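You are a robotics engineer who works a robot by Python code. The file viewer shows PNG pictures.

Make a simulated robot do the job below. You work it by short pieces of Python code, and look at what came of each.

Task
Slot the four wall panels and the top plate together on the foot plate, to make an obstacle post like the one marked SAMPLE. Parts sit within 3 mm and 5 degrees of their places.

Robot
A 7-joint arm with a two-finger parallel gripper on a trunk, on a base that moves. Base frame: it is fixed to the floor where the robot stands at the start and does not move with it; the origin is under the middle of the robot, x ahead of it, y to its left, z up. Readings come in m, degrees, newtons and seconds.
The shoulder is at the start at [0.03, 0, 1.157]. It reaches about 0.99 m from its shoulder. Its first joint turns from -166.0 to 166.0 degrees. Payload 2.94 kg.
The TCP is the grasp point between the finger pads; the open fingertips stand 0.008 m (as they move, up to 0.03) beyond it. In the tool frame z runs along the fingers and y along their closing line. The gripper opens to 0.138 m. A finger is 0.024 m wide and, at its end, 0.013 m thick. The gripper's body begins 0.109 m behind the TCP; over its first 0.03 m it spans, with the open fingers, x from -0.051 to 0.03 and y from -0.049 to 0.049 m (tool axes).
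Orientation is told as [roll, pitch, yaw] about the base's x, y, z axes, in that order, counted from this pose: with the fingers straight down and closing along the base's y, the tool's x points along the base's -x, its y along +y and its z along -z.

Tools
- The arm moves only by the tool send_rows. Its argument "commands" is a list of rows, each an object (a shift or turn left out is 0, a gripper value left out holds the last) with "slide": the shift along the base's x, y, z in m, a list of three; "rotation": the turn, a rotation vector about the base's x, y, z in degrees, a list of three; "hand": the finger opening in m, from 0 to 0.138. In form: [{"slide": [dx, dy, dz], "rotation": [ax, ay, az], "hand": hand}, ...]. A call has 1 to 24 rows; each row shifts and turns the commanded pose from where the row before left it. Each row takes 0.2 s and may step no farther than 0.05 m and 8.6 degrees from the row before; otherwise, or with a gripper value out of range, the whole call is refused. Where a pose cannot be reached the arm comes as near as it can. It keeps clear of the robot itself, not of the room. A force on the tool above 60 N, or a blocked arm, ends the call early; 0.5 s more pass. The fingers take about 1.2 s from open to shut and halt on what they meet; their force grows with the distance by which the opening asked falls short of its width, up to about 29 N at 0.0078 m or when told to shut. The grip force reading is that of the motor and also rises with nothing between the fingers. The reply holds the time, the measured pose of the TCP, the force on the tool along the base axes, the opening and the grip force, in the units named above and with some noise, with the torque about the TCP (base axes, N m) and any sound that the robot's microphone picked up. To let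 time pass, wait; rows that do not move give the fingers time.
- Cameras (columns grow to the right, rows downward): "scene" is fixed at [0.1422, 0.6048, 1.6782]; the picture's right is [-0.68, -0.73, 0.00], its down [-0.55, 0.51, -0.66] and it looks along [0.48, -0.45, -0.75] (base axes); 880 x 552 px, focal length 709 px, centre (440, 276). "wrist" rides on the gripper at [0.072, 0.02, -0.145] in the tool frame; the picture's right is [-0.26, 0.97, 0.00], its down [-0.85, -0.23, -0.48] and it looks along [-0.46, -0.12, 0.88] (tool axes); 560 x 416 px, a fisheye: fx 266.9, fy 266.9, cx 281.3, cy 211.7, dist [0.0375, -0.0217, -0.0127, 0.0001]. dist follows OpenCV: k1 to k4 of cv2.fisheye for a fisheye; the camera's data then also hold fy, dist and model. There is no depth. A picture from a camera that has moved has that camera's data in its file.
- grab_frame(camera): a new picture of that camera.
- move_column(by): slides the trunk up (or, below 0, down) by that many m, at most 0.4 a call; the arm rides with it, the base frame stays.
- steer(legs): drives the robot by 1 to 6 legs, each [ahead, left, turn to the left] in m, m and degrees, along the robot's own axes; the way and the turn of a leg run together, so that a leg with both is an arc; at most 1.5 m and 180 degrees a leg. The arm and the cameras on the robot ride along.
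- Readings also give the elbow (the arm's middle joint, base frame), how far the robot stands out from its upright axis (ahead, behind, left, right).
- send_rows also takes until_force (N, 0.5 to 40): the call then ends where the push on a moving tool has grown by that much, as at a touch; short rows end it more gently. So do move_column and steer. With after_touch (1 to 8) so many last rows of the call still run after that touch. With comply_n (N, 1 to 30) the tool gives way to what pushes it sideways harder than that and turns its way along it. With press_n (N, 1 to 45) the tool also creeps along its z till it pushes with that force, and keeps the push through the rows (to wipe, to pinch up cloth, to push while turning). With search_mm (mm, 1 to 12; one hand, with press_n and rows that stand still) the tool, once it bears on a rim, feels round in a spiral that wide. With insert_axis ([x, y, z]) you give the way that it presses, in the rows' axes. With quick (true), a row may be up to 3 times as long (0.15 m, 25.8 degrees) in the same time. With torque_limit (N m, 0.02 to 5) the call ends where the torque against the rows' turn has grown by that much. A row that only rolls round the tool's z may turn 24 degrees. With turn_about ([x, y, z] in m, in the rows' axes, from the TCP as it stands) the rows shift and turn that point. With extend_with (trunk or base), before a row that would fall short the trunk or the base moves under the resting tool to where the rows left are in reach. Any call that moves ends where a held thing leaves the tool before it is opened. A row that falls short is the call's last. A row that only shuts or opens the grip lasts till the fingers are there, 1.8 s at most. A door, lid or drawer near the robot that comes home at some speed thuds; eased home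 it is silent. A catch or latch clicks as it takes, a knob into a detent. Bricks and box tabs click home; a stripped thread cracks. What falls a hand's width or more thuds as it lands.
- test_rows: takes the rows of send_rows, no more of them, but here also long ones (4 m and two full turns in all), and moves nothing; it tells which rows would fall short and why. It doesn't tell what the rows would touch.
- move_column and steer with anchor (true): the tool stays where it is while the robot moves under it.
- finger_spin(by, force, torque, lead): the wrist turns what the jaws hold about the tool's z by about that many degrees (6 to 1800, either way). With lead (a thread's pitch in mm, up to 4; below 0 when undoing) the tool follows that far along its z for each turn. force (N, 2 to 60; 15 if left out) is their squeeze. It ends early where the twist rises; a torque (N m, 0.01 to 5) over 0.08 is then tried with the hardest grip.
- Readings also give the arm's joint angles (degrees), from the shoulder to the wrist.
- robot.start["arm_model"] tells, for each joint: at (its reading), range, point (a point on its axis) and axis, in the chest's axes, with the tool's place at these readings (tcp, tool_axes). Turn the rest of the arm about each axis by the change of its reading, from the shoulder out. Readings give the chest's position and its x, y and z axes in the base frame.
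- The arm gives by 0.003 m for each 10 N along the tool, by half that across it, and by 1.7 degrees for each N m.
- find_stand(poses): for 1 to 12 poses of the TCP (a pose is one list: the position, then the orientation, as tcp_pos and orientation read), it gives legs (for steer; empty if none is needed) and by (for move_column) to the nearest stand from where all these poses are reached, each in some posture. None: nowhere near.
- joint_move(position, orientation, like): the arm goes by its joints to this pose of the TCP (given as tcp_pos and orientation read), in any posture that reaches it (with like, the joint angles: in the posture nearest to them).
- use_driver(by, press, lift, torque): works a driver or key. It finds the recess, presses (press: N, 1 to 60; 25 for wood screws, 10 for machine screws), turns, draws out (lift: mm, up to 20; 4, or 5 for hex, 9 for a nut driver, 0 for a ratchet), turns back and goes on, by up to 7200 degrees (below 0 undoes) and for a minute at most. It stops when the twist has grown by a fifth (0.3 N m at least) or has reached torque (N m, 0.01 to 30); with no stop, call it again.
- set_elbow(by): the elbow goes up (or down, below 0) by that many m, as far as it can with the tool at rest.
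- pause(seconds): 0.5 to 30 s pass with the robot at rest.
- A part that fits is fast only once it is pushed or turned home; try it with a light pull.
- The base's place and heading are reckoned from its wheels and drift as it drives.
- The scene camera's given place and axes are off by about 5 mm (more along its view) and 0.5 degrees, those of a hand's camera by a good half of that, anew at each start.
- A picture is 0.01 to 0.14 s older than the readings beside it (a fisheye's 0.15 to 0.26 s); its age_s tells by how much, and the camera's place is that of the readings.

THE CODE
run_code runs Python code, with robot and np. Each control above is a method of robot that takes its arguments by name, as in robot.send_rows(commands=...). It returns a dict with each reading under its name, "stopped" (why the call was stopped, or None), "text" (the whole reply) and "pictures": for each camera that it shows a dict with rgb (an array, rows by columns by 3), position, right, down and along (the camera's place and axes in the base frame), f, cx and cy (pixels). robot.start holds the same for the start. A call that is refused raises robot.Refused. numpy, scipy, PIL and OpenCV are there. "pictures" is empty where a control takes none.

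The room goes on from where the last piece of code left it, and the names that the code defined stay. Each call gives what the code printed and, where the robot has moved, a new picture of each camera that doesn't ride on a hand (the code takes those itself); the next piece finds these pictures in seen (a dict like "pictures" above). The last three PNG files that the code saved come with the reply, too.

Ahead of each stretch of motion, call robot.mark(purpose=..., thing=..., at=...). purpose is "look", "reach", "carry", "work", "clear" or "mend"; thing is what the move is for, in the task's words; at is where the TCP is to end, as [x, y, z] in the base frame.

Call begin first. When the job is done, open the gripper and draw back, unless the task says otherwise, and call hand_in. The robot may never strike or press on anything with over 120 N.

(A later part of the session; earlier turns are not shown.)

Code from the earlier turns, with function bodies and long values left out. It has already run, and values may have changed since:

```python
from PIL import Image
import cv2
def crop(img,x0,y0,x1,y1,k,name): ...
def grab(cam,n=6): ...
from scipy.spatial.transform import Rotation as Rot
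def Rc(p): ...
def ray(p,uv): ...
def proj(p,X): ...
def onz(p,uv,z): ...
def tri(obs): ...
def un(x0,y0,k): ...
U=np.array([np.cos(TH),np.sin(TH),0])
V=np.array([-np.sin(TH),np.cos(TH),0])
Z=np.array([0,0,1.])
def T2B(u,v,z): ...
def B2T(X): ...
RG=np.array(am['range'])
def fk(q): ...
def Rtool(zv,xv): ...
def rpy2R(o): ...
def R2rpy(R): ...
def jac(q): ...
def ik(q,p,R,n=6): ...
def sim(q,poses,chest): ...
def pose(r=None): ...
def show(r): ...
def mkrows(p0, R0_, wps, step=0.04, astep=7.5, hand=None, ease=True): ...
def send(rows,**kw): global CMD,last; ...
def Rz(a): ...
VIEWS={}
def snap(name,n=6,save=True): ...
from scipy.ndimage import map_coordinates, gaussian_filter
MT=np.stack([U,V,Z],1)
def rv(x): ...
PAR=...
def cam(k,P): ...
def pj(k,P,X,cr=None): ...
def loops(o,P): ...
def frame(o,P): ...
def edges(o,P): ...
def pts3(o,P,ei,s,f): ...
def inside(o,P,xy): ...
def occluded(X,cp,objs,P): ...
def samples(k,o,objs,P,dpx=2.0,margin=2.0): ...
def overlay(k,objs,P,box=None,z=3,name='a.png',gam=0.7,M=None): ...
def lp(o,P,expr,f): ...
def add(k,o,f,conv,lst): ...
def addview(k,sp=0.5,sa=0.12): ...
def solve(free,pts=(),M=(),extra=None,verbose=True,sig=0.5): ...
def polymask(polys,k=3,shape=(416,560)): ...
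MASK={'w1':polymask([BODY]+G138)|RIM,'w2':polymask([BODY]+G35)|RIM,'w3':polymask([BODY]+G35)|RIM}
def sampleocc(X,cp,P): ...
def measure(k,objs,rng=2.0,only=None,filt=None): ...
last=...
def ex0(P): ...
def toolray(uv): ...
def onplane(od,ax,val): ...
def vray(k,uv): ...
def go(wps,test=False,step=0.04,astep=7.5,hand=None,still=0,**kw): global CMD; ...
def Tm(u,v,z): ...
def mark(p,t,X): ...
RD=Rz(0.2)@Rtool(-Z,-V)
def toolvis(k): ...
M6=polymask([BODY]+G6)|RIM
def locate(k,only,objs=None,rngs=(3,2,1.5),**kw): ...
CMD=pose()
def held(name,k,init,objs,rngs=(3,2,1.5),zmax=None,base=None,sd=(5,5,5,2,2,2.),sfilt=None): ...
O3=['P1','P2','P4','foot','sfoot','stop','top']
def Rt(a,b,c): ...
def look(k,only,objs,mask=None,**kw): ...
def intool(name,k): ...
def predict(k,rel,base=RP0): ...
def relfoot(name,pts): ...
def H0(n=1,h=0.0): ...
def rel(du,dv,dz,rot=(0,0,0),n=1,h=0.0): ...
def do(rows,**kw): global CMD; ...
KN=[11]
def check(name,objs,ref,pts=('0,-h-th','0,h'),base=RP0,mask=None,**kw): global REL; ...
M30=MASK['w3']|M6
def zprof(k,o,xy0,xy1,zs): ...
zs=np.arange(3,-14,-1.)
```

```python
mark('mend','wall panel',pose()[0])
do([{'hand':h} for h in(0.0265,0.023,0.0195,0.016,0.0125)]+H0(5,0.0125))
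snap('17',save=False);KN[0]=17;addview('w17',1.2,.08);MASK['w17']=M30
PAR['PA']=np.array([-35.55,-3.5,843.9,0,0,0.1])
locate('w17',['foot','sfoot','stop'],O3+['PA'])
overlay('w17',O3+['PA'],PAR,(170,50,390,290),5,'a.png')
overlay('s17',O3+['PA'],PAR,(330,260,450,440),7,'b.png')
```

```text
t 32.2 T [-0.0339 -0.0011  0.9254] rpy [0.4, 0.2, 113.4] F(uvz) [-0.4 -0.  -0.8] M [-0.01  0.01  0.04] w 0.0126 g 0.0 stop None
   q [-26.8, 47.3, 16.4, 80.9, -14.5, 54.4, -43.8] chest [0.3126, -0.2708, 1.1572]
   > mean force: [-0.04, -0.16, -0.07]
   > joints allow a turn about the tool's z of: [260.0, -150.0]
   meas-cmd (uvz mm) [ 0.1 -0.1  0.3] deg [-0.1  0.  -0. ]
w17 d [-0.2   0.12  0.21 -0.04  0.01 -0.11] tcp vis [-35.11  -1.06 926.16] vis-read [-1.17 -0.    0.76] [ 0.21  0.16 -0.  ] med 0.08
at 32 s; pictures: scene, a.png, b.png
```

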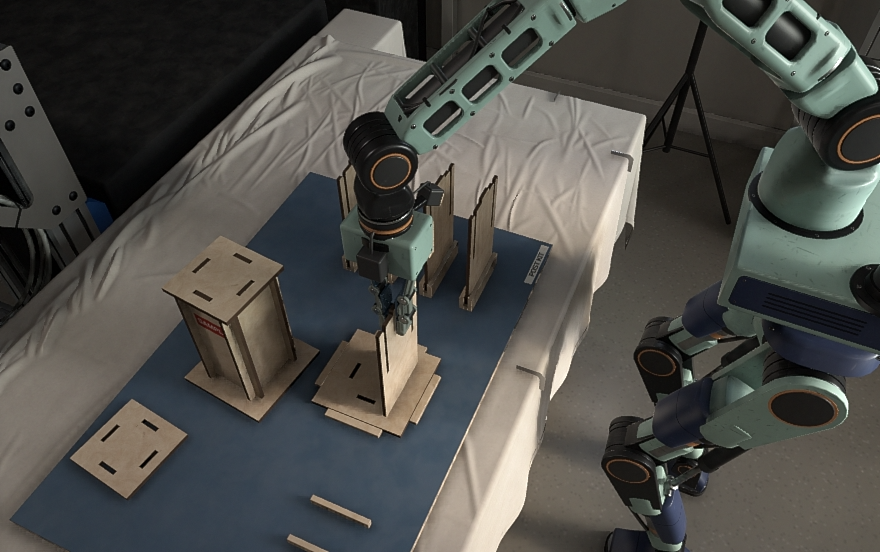

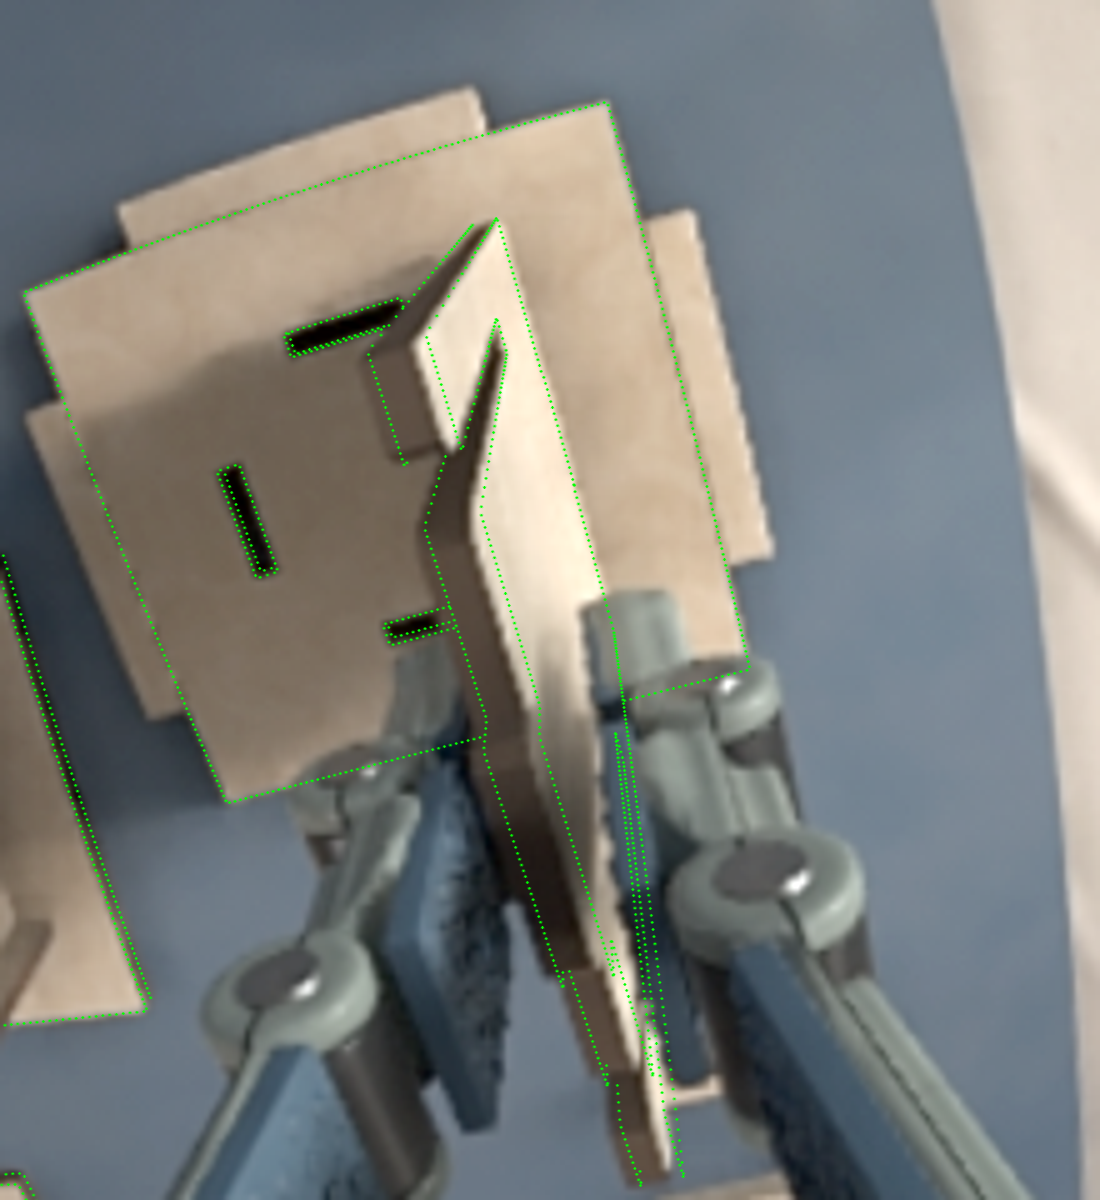

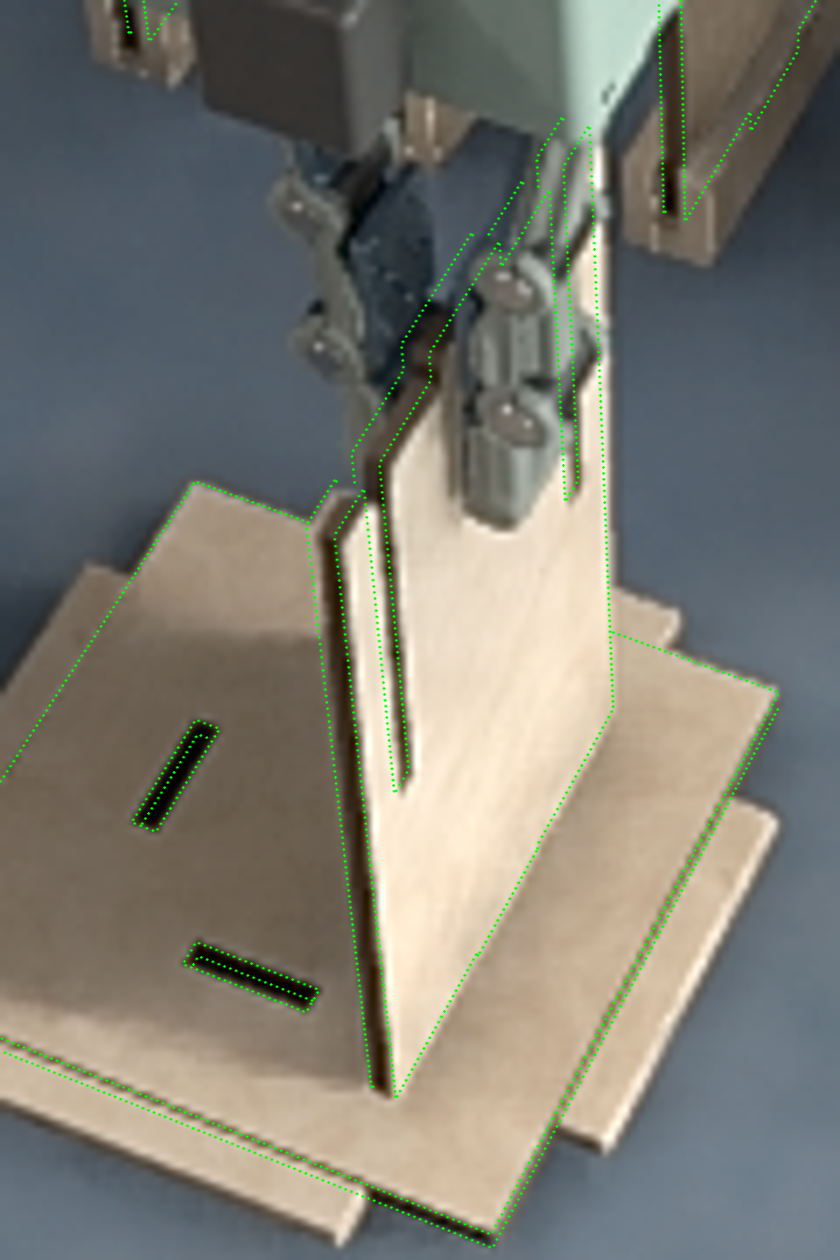

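```python
mark('clear','wall panel',Tm(-34,-2,995))
do(H0(3,0.0125)+[{'hand':0.03}]+H0(2,0.03))
snap('18',save=False);KN[0]=18;addview('w18',1.2,.08);MASK['w18']=M30
locate('w18',['foot','sfoot','stop'],O3+['PA'])
m=held('PA','18',[-35.55,-3.5,843.9,0,0,0.1],O3);relfoot('PA',['0,-h-th','0,-h','0,h'])
overlay('w18',O3+['PA'],PAR,(170,50,390,290),4,'a.png')
```

```text
t 33.8 T [-0.0339 -0.0011  0.9253] rpy [0.4, 0.2, 113.4] F(uvz) [0.4 0.4 0.2] M [-0.    0.02 -0.01] w 0.0295 g 0.0 stop None
   q [-26.8, 47.3, 16.4, 80.9, -14.5, 54.4, -43.8] chest [0.3126, -0.2708, 1.1572]
   > mean force: [-0.11, 0.0, 0.09]
   > joints allow a turn about the tool's z of: [260.0, -150.0]
   meas-cmd (uvz mm) [ 0.   0.  -0.1] deg [0. 0. 0.]
w18 d [-0.2   0.08  0.17 -0.04  0.01 -0.11] tcp vis [-35.11  -1.09 926.13] vis-read [-1.18 -0.04  0.83] [ 0.21  0.16 -0.  ] med 0.09
PA [-36.05  -2.86 843.58  -0.05   0.05  -0.11] +- [0.07 0.12 0.52 0.11 0.03 0.08]
cost 22.957370504115012 269
in tool [ 1.79  0.13 82.55] [[-1.0, -0.0012, 0.0003], [-0.0003, 0.0089, -1.0], [0.0012, -1.0, -0.0089]]
PA 0,-h-th [-40.55   0.31  -7.11]
PA 0,-h [-40.54   0.32   0.62]
PA 0,h [-40.39   0.51 200.92]
   rot [-0.06  0.04 -0.28]
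at 34 s; pictures: scene, a.png
```

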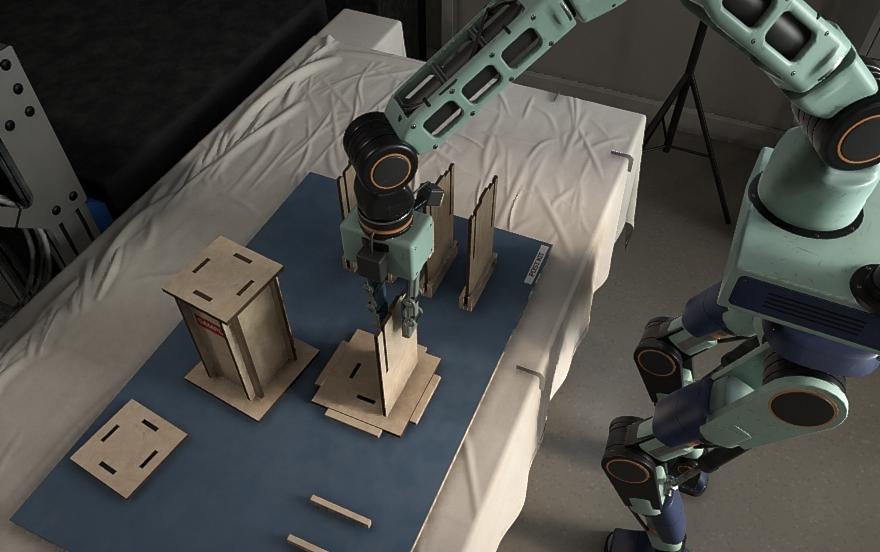

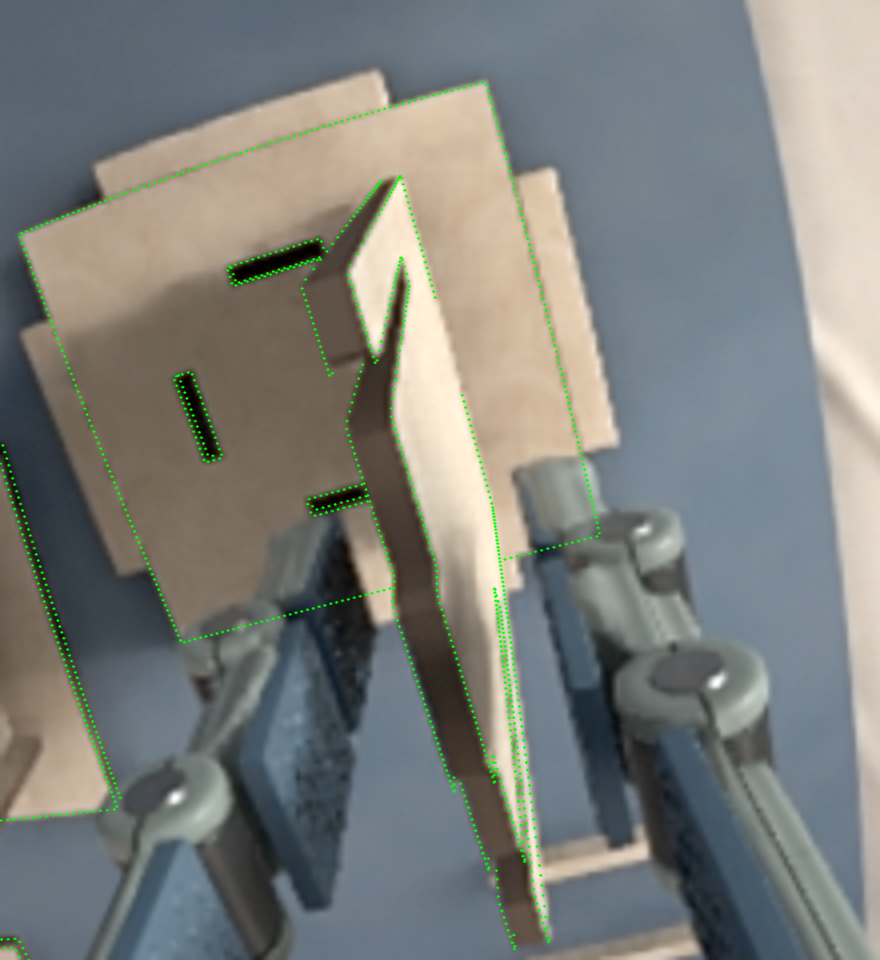

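```python
def go(wps,test=False,step=0.04,astep=7.5,hand=None,still=0,**kw):
    global CMD
    CMD=pose()
    rows=mkrows(*CMD,wps,step,astep,None)+[{'slide':[0,0,0]} for i in range(still)]
    if hand is not None:
        for x in rows:x['hand']=hand
    if test: print(len(rows),robot.test_rows(commands=rows[:24])['text']);return
    return send(rows,**kw)
mark('reach','wall panel',Tm(160,-253,929))
go([(Tm(-34.5,-1.5,985),RD),(Tm(10,-50,1005),RD),(Tm(130,-215,1005),RD),(Tm(160,-253,985),RD),(Tm(160,-253,938),RD)],step=0.032,still=3,hand=0.03)
O4=['P1','P2','PA','foot','sfoot','stop','top']
def here(objs,ref=None,mask=None,rngs=(4,3,2,1.5)):
    KN[0]+=1;k=str(KN[0]);snap(k,save=False);addview('w'+k,1.2,.08);MASK['w'+k]=M6 if mask is None else mask
    locate('w'+k,ref or objs,objs,rngs=rngs);return k
k=here(O4+['P4'],mask=M30)
overlay('w'+k,O4+['P4'],PAR,(150,20,540,340),3,'a.png')
```

```text
t 37.5 T [ 0.16   -0.2531  0.9363] rpy [-0.1, -0.2, 113.9] F(uvz) [0.3 0.3 0.5] M [ 0.01 -0.04 -0.04] w 0.0295 g 0.1 stop None
   q [-2.4, 60.8, 15.2, 51.6, -14.0, 69.0, -76.0] chest [0.3127, -0.2708, 1.1572]
   > mean force: [0.09, 0.17, -0.2]
   > joints allow a turn about the tool's z of: [270.0, -110.0]
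   meas-cmd (uvz mm) [-0.  -0.1 -1.7] deg [ 0.2 -0.1  0.2]
w19 d [ 0.21  0.16 -0.45  0.16  0.    0.14] tcp vis [ 159.21 -252.28  936.89] vis-read [-0.75  0.79  0.59] [0.06 0.12 0.1 ] med 0.15
at 38 s; pictures: scene, a.png
```

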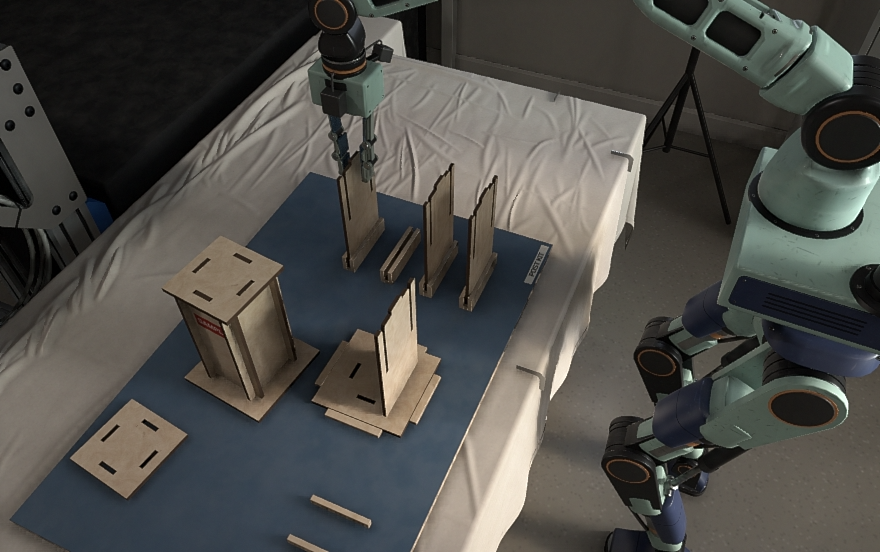

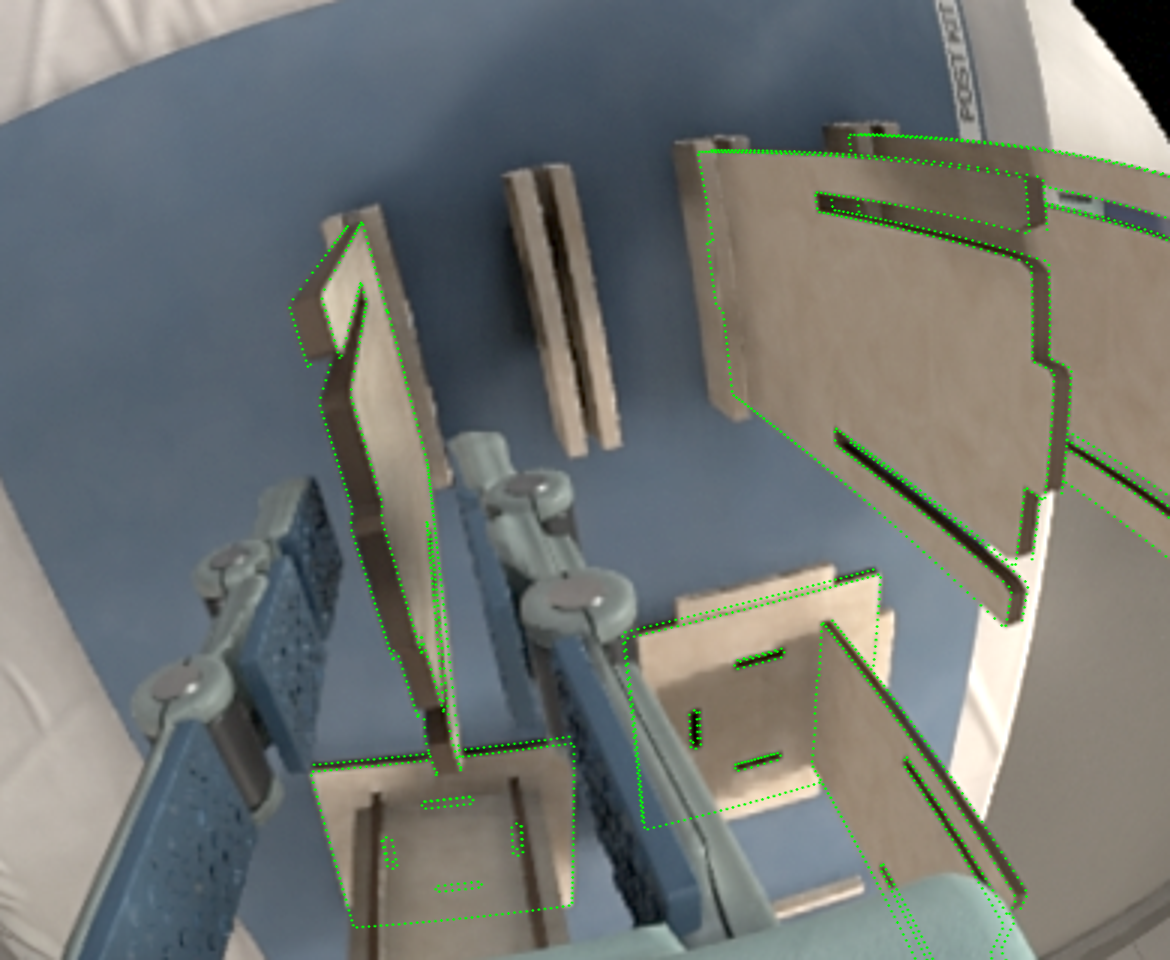

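```python
do([{'hand':0.0}]+H0(1))
mark('carry','wall panel',Tm(45,-3,937))
do(rel(0,0,44,n=6)+H0(1),until_force=8)
REL=intool('P4','19')
k=check('PB',O4,['P1','P2','PA','foot','sfoot'])
```

```text
t 38.5 T [ 0.1599 -0.2532  0.9364] rpy [-0.1, -0.2, 113.9] F(uvz) [-0.6 -0.3 -0.6] M [ 0.01  0.03 -0.03] w 0.0059 g 27.7 stop None
   q [-2.4, 60.8, 15.2, 51.6, -14.0, 69.0, -76.0] chest [0.3126, -0.2708, 1.1572]
   > mean force: [0.06, -0.07, -0.12]
   > joints allow a turn about the tool's z of: [270.0, -110.0]
   meas-cmd (uvz mm) [-0.  -0.1  0.1] deg [0. 0. 0.]
t 40.6 T [ 0.1594 -0.2537  0.9808] rpy [-0.1, -0.2, 113.9] F(uvz) [ 0.8  0.1 -0.1] M [-0.02 -0.   -0.03] w 0.0059 g 27.6 stop None
   q [-2.4, 58.1, 15.6, 49.6, -13.5, 73.7, -76.5] chest [0.3126, -0.2708, 1.1572]
   > joints allow a turn about the tool's z of: [270.0, -100.0]
   meas-cmd (uvz mm) [-0.6 -0.5  0.4] deg [0. 0. 0.]
w20 d [ 0.47 -0.72 -3.01  0.04 -0.06  0.08] tcp vis [ 159.18 -253.58  978.93] vis-read [-0.18  0.11 -1.87] [0.13 0.08 0.13] med 0.14
PB [ 159.36 -253.53  885.65   -0.08   -0.33    0.39] +- [0.08 0.14 0.54 0.12 0.04 0.12]
cost 23.97709903442363 291
in tool [ 0.49 -0.14 93.27] [[-1.0, -0.0071, 0.0024], [-0.0024, 0.0052, -1.0], [0.0071, -1.0, -0.0053]]
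PB 0,-h-th [ 154.84 -250.96   34.98]
PB 0,h [ 153.65 -250.67  243.02]
   rot [-0.08 -0.33  0.23]
at 41 s; pictures: scene
```

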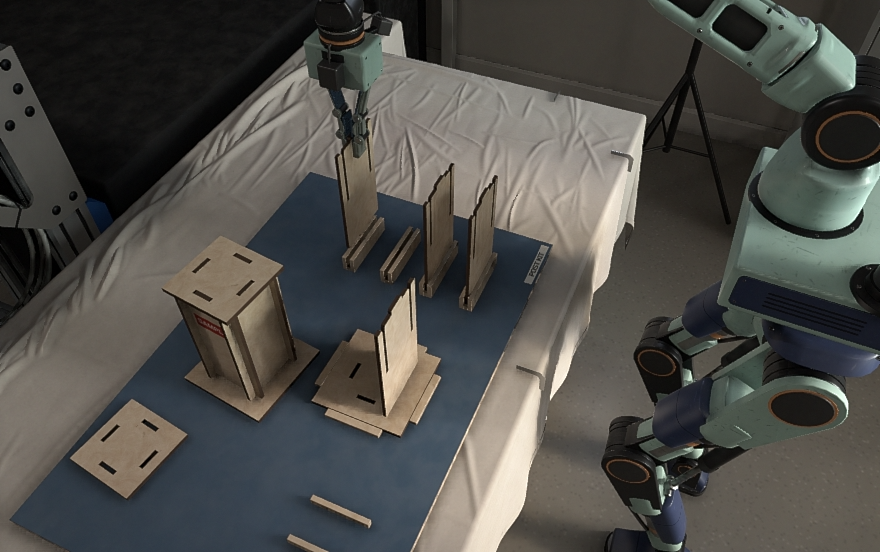

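```python
RB=Rt(0.08,0.33,-0.25)@pose()[1]
go([(Tm(145,-222,984),RB),(Tm(90,-115,978),RB),(Tm(50,-16,962),RB),(Tm(45.5,-3,951),RB)],step=0.028,still=3,hand=0.0)
k=check('PB',O4,['PA','foot','sfoot','stop'])
```

```text
t 43.7 T [ 0.046  -0.0028  0.9524] rpy [0.5, 0.0, 113.3] F(uvz) [-0.1  1.  -0.6] M [ 0.01 -0.01 -0.01] w 0.0059 g 28.0 stop None
   q [-25.2, 55.8, 15.9, 59.1, -13.9, 67.2, -50.6] chest [0.3127, -0.2707, 1.1572]
   > mean force: [0.03, 0.18, -1.26]
   > joints allow a turn about the tool's z of: [250.0, -130.0]
   meas-cmd (uvz mm) [0.5 0.2 1.4] deg [-0.28  0.27 -0.35]
w21 d [-0.92  0.34  0.63  0.07 -0.11 -0.04] tcp vis [ 44.73  -3.29 953.2 ] vis-read [-1.28 -0.52  0.8 ] [ 0.01 -0.02  0.03] med 0.13
PB [ 44.07  -3.47 859.94  -0.24   0.16  -0.19] +- [0.07 0.12 0.42 0.1  0.04 0.11]
cost 15.949825961473065 283
in tool [ 0.19 -0.13 93.26] [[-1.0, -0.0043, 0.0003], [-0.0004, 0.0057, -1.0], [0.0043, -1.0, -0.0057]]
PB 0,-h-th [39.35 -0.88  9.25]
PB 0,h [ 39.93   0.   217.28]
   rot [-0.24  0.16 -0.35]
at 44 s; pictures: scene
```

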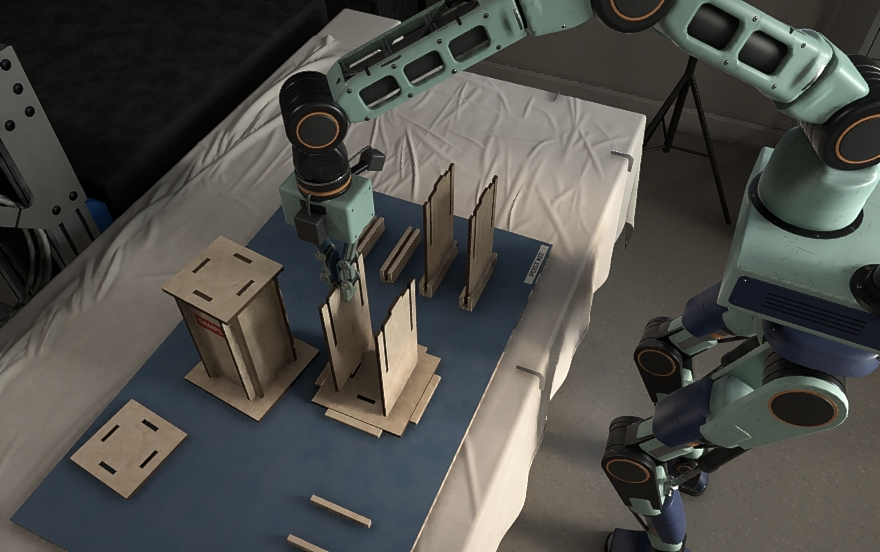

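```python
do(rel(0.3,.6,-6.5,n=2)+H0(2))
k=check('PB',O4,['PA','foot','sfoot','stop'])
```

```text
t 44.6 T [ 0.045  -0.001   0.9462] rpy [0.4, 0.0, 113.3] F(uvz) [ 0.9 -0.1 -1.2] M [0.03 0.02 0.  ] w 0.0059 g 28.1 stop None
   q [-25.4, 56.3, 15.8, 59.1, -14.1, 66.6, -50.4] chest [0.3127, -0.2708, 1.1572]
   > mean force: [-0.01, -0.06, -0.43]
   > joints allow a turn about the tool's z of: [250.0, -130.0]
   meas-cmd (uvz mm) [-1.3  1.1  0.3] deg [-0.  -0.1 -0. ]
w22 d [-0.75 -0.    0.64 -0.01  0.01 -0.13] tcp vis [ 44.57  -1.78 946.5 ] vis-read [-0.46 -0.74  0.3 ] [0.07 0.07 0.04] med 0.13
PB [ 43.88  -1.9  853.81  -0.14   0.12  -0.16] +- [0.07 0.12 0.43 0.1  0.04 0.11]
cost 15.982765159598351 278
in tool [ 0.24 -0.08 92.69] [[-1.0, -0.0038, -0.0], [0.0, 0.0061, -1.0], [0.0038, -1.0, -0.0061]]
PB 0,-h-th [39.24  0.87  3.12]
PB 0,h [ 39.68   1.41 211.15]
   rot [-0.15  0.12 -0.32]
at 45 s; pictures: scene
```

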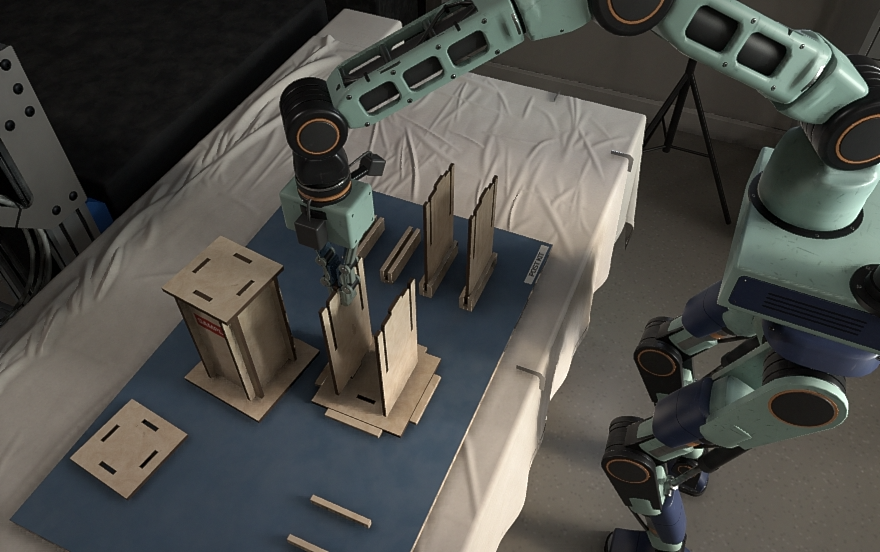

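```python
do(rel(0.5,-.7,-2)+rel(0,0,-7,n=4)+H0(2),until_force=3)
k=check('PB',O4,['PA','foot','sfoot','stop'])
```

```text
t 46.2 T [ 0.0456 -0.0018  0.9366] rpy [0.5, 0.0, 113.3] F(uvz) [-0.1 -0.5 -0.7] M [ 0.04 -0.02 -0.04] w 0.0059 g 28.5 stop None
   q [-25.4, 57.1, 15.7, 59.4, -14.2, 65.6, -50.4] chest [0.3127, -0.2707, 1.1572]
   > mean force: [0.01, -0.48, -0.6]
   > joints allow a turn about the tool's z of: [250.0, -140.0]
   meas-cmd (uvz mm) [ 0.  -0.1 -0.6] deg [0.  0.1 0. ]
w23 d [-0.22  0.43  0.66  0.01  0.05 -0.1 ] tcp vis [ 44.73  -2.03 936.77] vis-read [-0.82 -0.22  0.17] [ 0.04 -0.02  0.02] med 0.12
PB [ 44.05  -2.24 843.83  -0.22   0.18  -0.19] +- [0.08 0.13 0.49 0.11 0.04 0.12]
cost 25.15813571576038 262
in tool [ 0.28 -0.09 92.95] [[-1.0, -0.0046, 0.0001], [-0.0002, 0.0052, -1.0], [0.0046, -1.0, -0.0052]]
PB 0,-h-th [39.3   0.39 -6.87]
PB 0,h [ 39.95   1.19 201.17]
   rot [-0.22  0.18 -0.35]
at 46 s; pictures: scene
```

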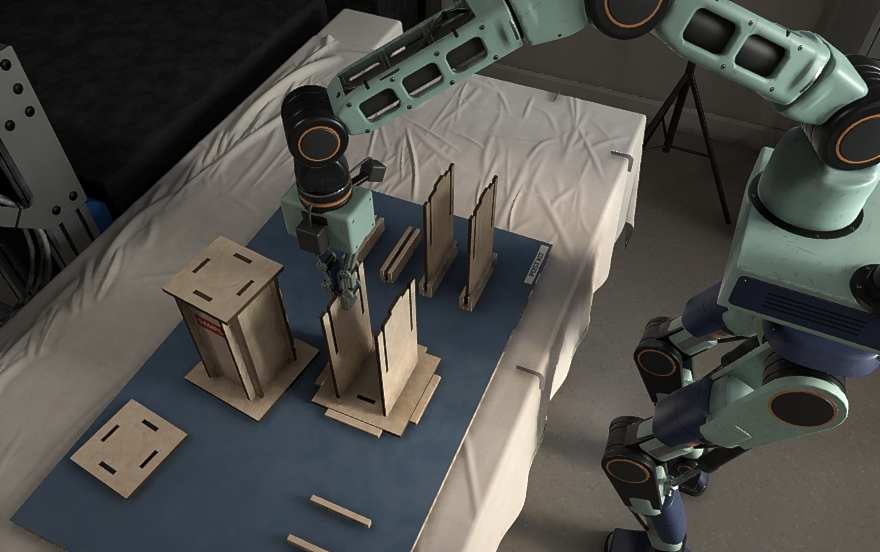

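```python
mark('work','wall panel',pose()[0])
do(rel(0,0,-3,n=2)+H0(2))
mark('clear','wall panel',Tm(45,-2,995))
do(rel(0,0,2.3,n=1)+H0(1)+[{'hand':0.0125}]+H0(6,0.0125)+[{'hand':0.028}]+H0(2,0.028))
k=check('PB',O4,['PA','foot','sfoot','stop'],mask=M30)
overlay('w'+k,O4+['PB'],PAR,(150,20,500,340),3,'a.png')
```

```text
t 47.1 T [ 0.0459 -0.0022  0.9363] rpy [0.4, -0.3, 113.3] F(uvz) [-0.5 -0.6  4.9] M [-0.01  0.01  0.02] w 0.0059 g 28.4 stop None
   q [-25.2, 57.2, 15.8, 59.3, -14.1, 65.5, -50.5] chest [0.3123, -0.2713, 1.1572]
   > mean force: [0.13, -0.28, 5.45]
   > joints allow a turn about the tool's z of: [250.0, -140.0]
   meas-cmd (uvz mm) [ 0.4 -0.4  2.7] deg [ 0.3 -0.1 -0. ]
t 50.0 T [ 0.0459 -0.0022  0.9364] rpy [0.5, -0.2, 113.3] F(uvz) [ 0.8 -0.2  0.3] M [-0.    0.02 -0.01] w 0.028 g 0.1 stop None
   q [-25.2, 57.1, 15.8, 59.4, -14.1, 65.5, -50.5] chest [0.3126, -0.2708, 1.1572]
   > mean force: [0.04, 0.01, 0.09]
   > joints allow a turn about the tool's z of: [250.0, -140.0]
   meas-cmd (uvz mm) [ 0.   0.  -2.2] deg [-0.1  0.1  0. ]
w24 d [-0.42  1.43 -0.2   0.05 -0.04 -0.04] tcp vis [ 45.3   -2.45 936.58] vis-read [-0.63 -0.26  0.18] [-0.01  0.01  0.03] med 0.12
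PB [ 44.05  -2.56 843.74  -0.01   0.01  -0.26] +- [0.08 0.13 0.49 0.11 0.04 0.12]
cost 19.968149358212848 258
in tool [ 0.42  0.42 92.84] [[-1.0, -0.0035, 0.0015], [-0.0015, 0.0087, -1.0], [0.0034, -1.0, -0.0087]]
PB 0,-h-th [39.62  0.45 -6.95]
PB 0,h [ 39.66   0.51 201.08]
   rot [-0.02  0.01 -0.42]
at 50 s; pictures: scene, a.png
```

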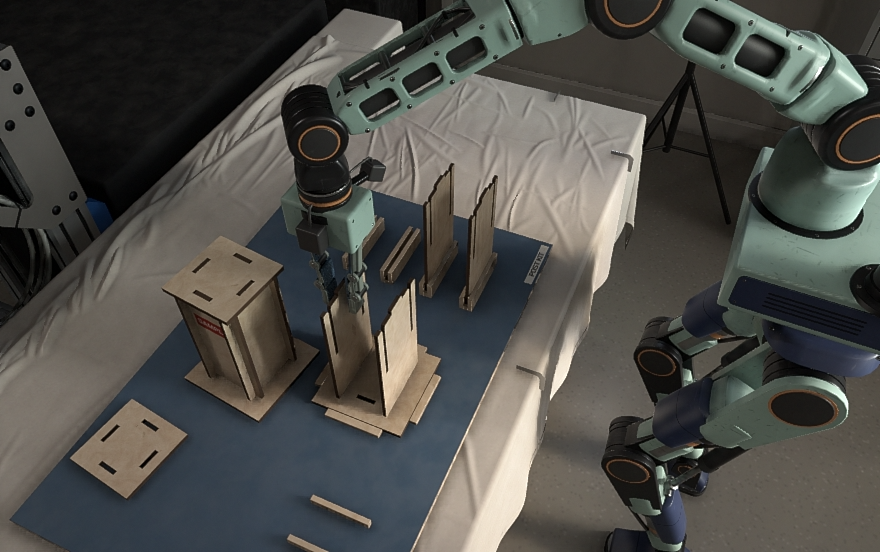

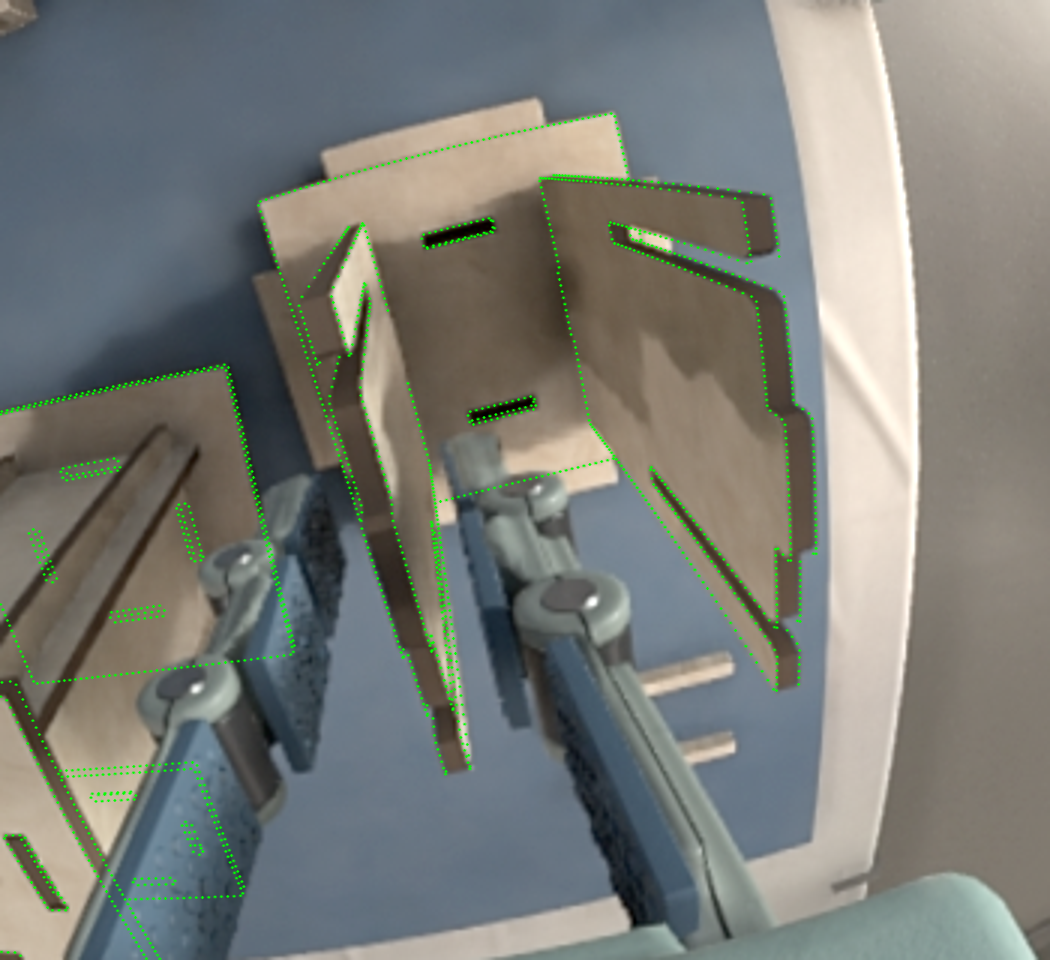

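```python
RS=Rz(0.2)@Rtool(V,-Z); RPL=Rz(0.1)@Rtool(U,Z)
def longrows(p,R,wps):
    rows=[]
    for q,Rq in wps:
        rows.append({'slide':(q-p).tolist(),'rotation':Rot.from_matrix(Rq@R.T).as_rotvec(degrees=True).tolist()});p,R=q,Rq
    return rows
def Rflip(t): return Rot.from_rotvec(-(U+V)/np.sqrt(2)*180*t,degrees=True).as_matrix()@RS
print((MT.T@Rflip(.5)).round(2),(MT.T@Rflip(1)).round(2))
app=[(Tm(45,-3,990),RD),(Tm(20,-70,1010),Rt(15,0,0)@RD),(Tm(-55,-310,1005),Rt(55,0,0)@RD),(Tm(-65,-365,930),Rt(78,0,0)@RD),(Tm(-65,-362,855),RS),(Tm(-65,-324,850),RS),(Tm(-65,-324,900),RS)]
for u0 in(-65,10):
  for vv in(37,-43):
    fl=[(Tm(u0,-362,855),RS),(Tm(u0,-324,900),RS),(Tm(u0-20,-300,1020),Rflip(.1)),(Tm(-80,-240,1110),Rflip(.3)),(Tm(-90,-170,1130),Rflip(.5)),(Tm(-90,-90,1130),Rflip(.75)),(Tm(-67,vv,1065),Rflip(1)),(Tm(-67,vv,835),Rflip(1))]
    t=robot.test_rows(commands=longrows(*pose(),app+fl));print(u0,vv,t['text'])
print(t.keys())
CH=np.array(last['chest position']);CA=np.array(last['chest axes']).T
def sim2(q,p0,R0_,wps,j3=None,n=6):
    q=np.array(q,float)
    for p,R in wps:
        r_=Rot.from_matrix(R@R0_.T).as_rotvec();mx=0
        for t in np.linspace(0,1,n+1)[1:]:
            pp=CA.T@(p0+(p-p0)*t-CH);RR=CA.T@Rot.from_rotvec(r_*t).as_matrix()@R0_;q0=q.copy()
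            for i in range(4):
                p1,R1,_=fk(q);e=np.r_[pp-p1,Rot.from_matrix(RR@R1.T).as_rotvec()];J=jac(q);Wt=np.diag([1,1,j3 or 1,1,1,1,1.])
                q+=np.degrees(Wt@J.T@np.linalg.solve(J@Wt@J.T+1e-5*np.eye(6),e))
        p0,R0_=p,R;P_=fk(q)[2]
        print((B2T(p)*1000).round(0),q.round(0),'elbow',(B2T(CA@P_[3]+CH)*1000).round(0),'wrist',(B2T(CA@P_[5]+CH)*1000).round(0),'LIMIT' if ((q<RG[:,0])|(q>RG[:,1])).any() else '')
sim2(last['joint angles'],*pose(),app+fl,j3=0.1)
```

```text
[[ 0.71 -0.5   0.5 ]
 [-0.71 -0.5   0.5 ]
 [-0.   -0.7  -0.71]] [[ 0. -0.  1.]
 [-0. -1. -0.]
 [ 1. -0. -0.]]
-65 37 would fall short: row 13 (row 13: the arm would meet the robot's body; short by 0.007 m and 4.0 degrees; another posture of the arm reaches the last pose; with extend_with the robot looks for a place from which the rows are in reach)
-65 -43 would fall short: row 13 (row 13: the arm would meet the robot's body; short by 0.007 m and 4.0 degrees; another posture of the arm reaches the last pose; with extend_with the robot looks for a place from which the rows are in reach)
10 37 would fall short: row 13 (row 13: the arm would meet the robot's body; short by 0.007 m and 4.0 degrees; another posture of the arm reaches the last pose; with extend_with the robot looks for a place from which the rows are in reach)
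10 -43 would fall short: row 13 (row 13: the arm would meet the robot's body; short by 0.007 m and 4.0 degrees; another posture of the arm reaches the last pose; with extend_with the robot looks for a place from which the rows are in reach)
dict_keys(['stopped', 'text', 'would fall short', 'pictures'])
[ 45.  -3. 990.] [-25.  53.  16.  58. -13.  70. -51.] elbow [-224. -212. 1348.] wrist [  45.   -3. 1262.] 
[  20.  -70. 1010.] [-11.  38.  18.  85.   4.  53. -69.] elbow [-258. -296. 1422.] wrist [  20. -140. 1273.] 
[ -55. -310. 1005.] [  38.   39.   21.  106.   42.   66. -138.] elbow [-295. -498. 1416.] wrist [ -55. -533. 1161.] 
[ -65. -365.  930.] [  48.   66.   21.   92.   41.   82. -150.] elbow [-262. -596. 1276.] wrist [ -65. -631.  987.] 
[ -65. -362.  855.] [  47.   85.   21.   76.   40.   90. -152.] elbow [-246. -609. 1155.] wrist [ -64. -634.  855.] 
[ -65. -324.  850.] [  45.   85.   21.   80.   43.   86. -155.] elbow [-235. -597. 1157.] wrist [ -64. -596.  850.] 
[ -65. -324.  900.] [  45.   77.   21.   87.   45.   86. -154.] elbow [-240. -598. 1205.] wrist [ -64. -596.  900.] 
[  10. -362.  855.] [  40.   91.   21.   57.   45.   96. -143.] elbow [-217. -572. 1116.] wrist [  11. -634.  855.] 
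[  10. -324.  900.] [  39.   83.   22.   70.   48.   91. -145.] elbow [-211. -568. 1172.] wrist [  11. -596.  900.] 
[ -10. -300. 1020.] [  40.   55.   23.   94.   51.   80. -155.] elbow [-252. -542. 1339.] wrist [ -16. -565. 1080.] 
[ -80. -240. 1110.] [  37.   14.   24.  124.   59.   62. -173.] elbow [-396. -412. 1498.] wrist [-135. -456. 1266.] LIMIT
[ -90. -170. 1130.] [  18.   -9.   26.  137.   70.   31. -184.] elbow [-518. -328. 1518.] wrist [-226. -305. 1323.] LIMIT
[ -90.  -90. 1130.] [ -30.    0.   22.  141.   72.  -37. -189.] elbow [-476. -322. 1517.] wrist [-322. -129. 1266.] LIMIT
[ -67.  -43. 1065.] [ -44.   43.   21.  131.   57.  -98. -194.] elbow [-310. -155. 1397.] wrist [-339.  -42. 1065.] LIMIT
[-67. -43. 835.] [ -43.   83.   18.  108.   46. -110. -185.] elbow [-239.  -98. 1167.] wrist [-339.  -42.  835.] LIMIT
at 50 s; pictures: scene
```

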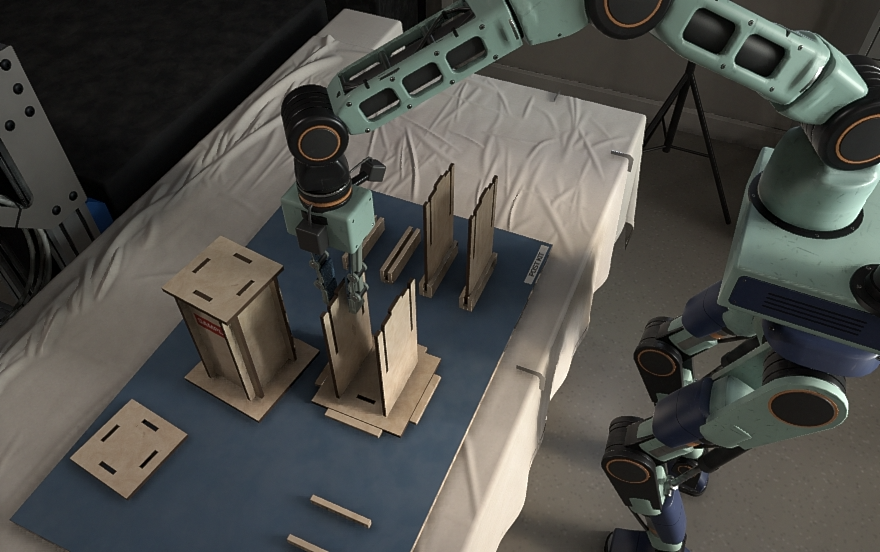

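```python
def drawpts(k,X,box,z,name,lines=()):
    overlay(k,[],PAR,box,z,name);g=np.array(Image.open(name));uv=pj(k,PAR,np.array(X))
    for u,v in uv: cv2.circle(g,(int(((u+.5-box[0])*z-.5)*16),int(((v+.5-box[1])*z-.5)*16)),36,(255,0,0),-1,cv2.LINE_AA,4)
    Image.fromarray(g).save(name)
p,R=toolvis('w15')
X=[p+R@np.array([x,y,z]) for x in(12,-12) for y in(3.2,) for z in(20,25,30)]
drawpts('s15',X,(385,295,425,340),24,'a.png');drawpts('w15',X,(260,155,320,205),18,'b.png')
```

```text
at 50 s; pictures: a.png, b.png
```

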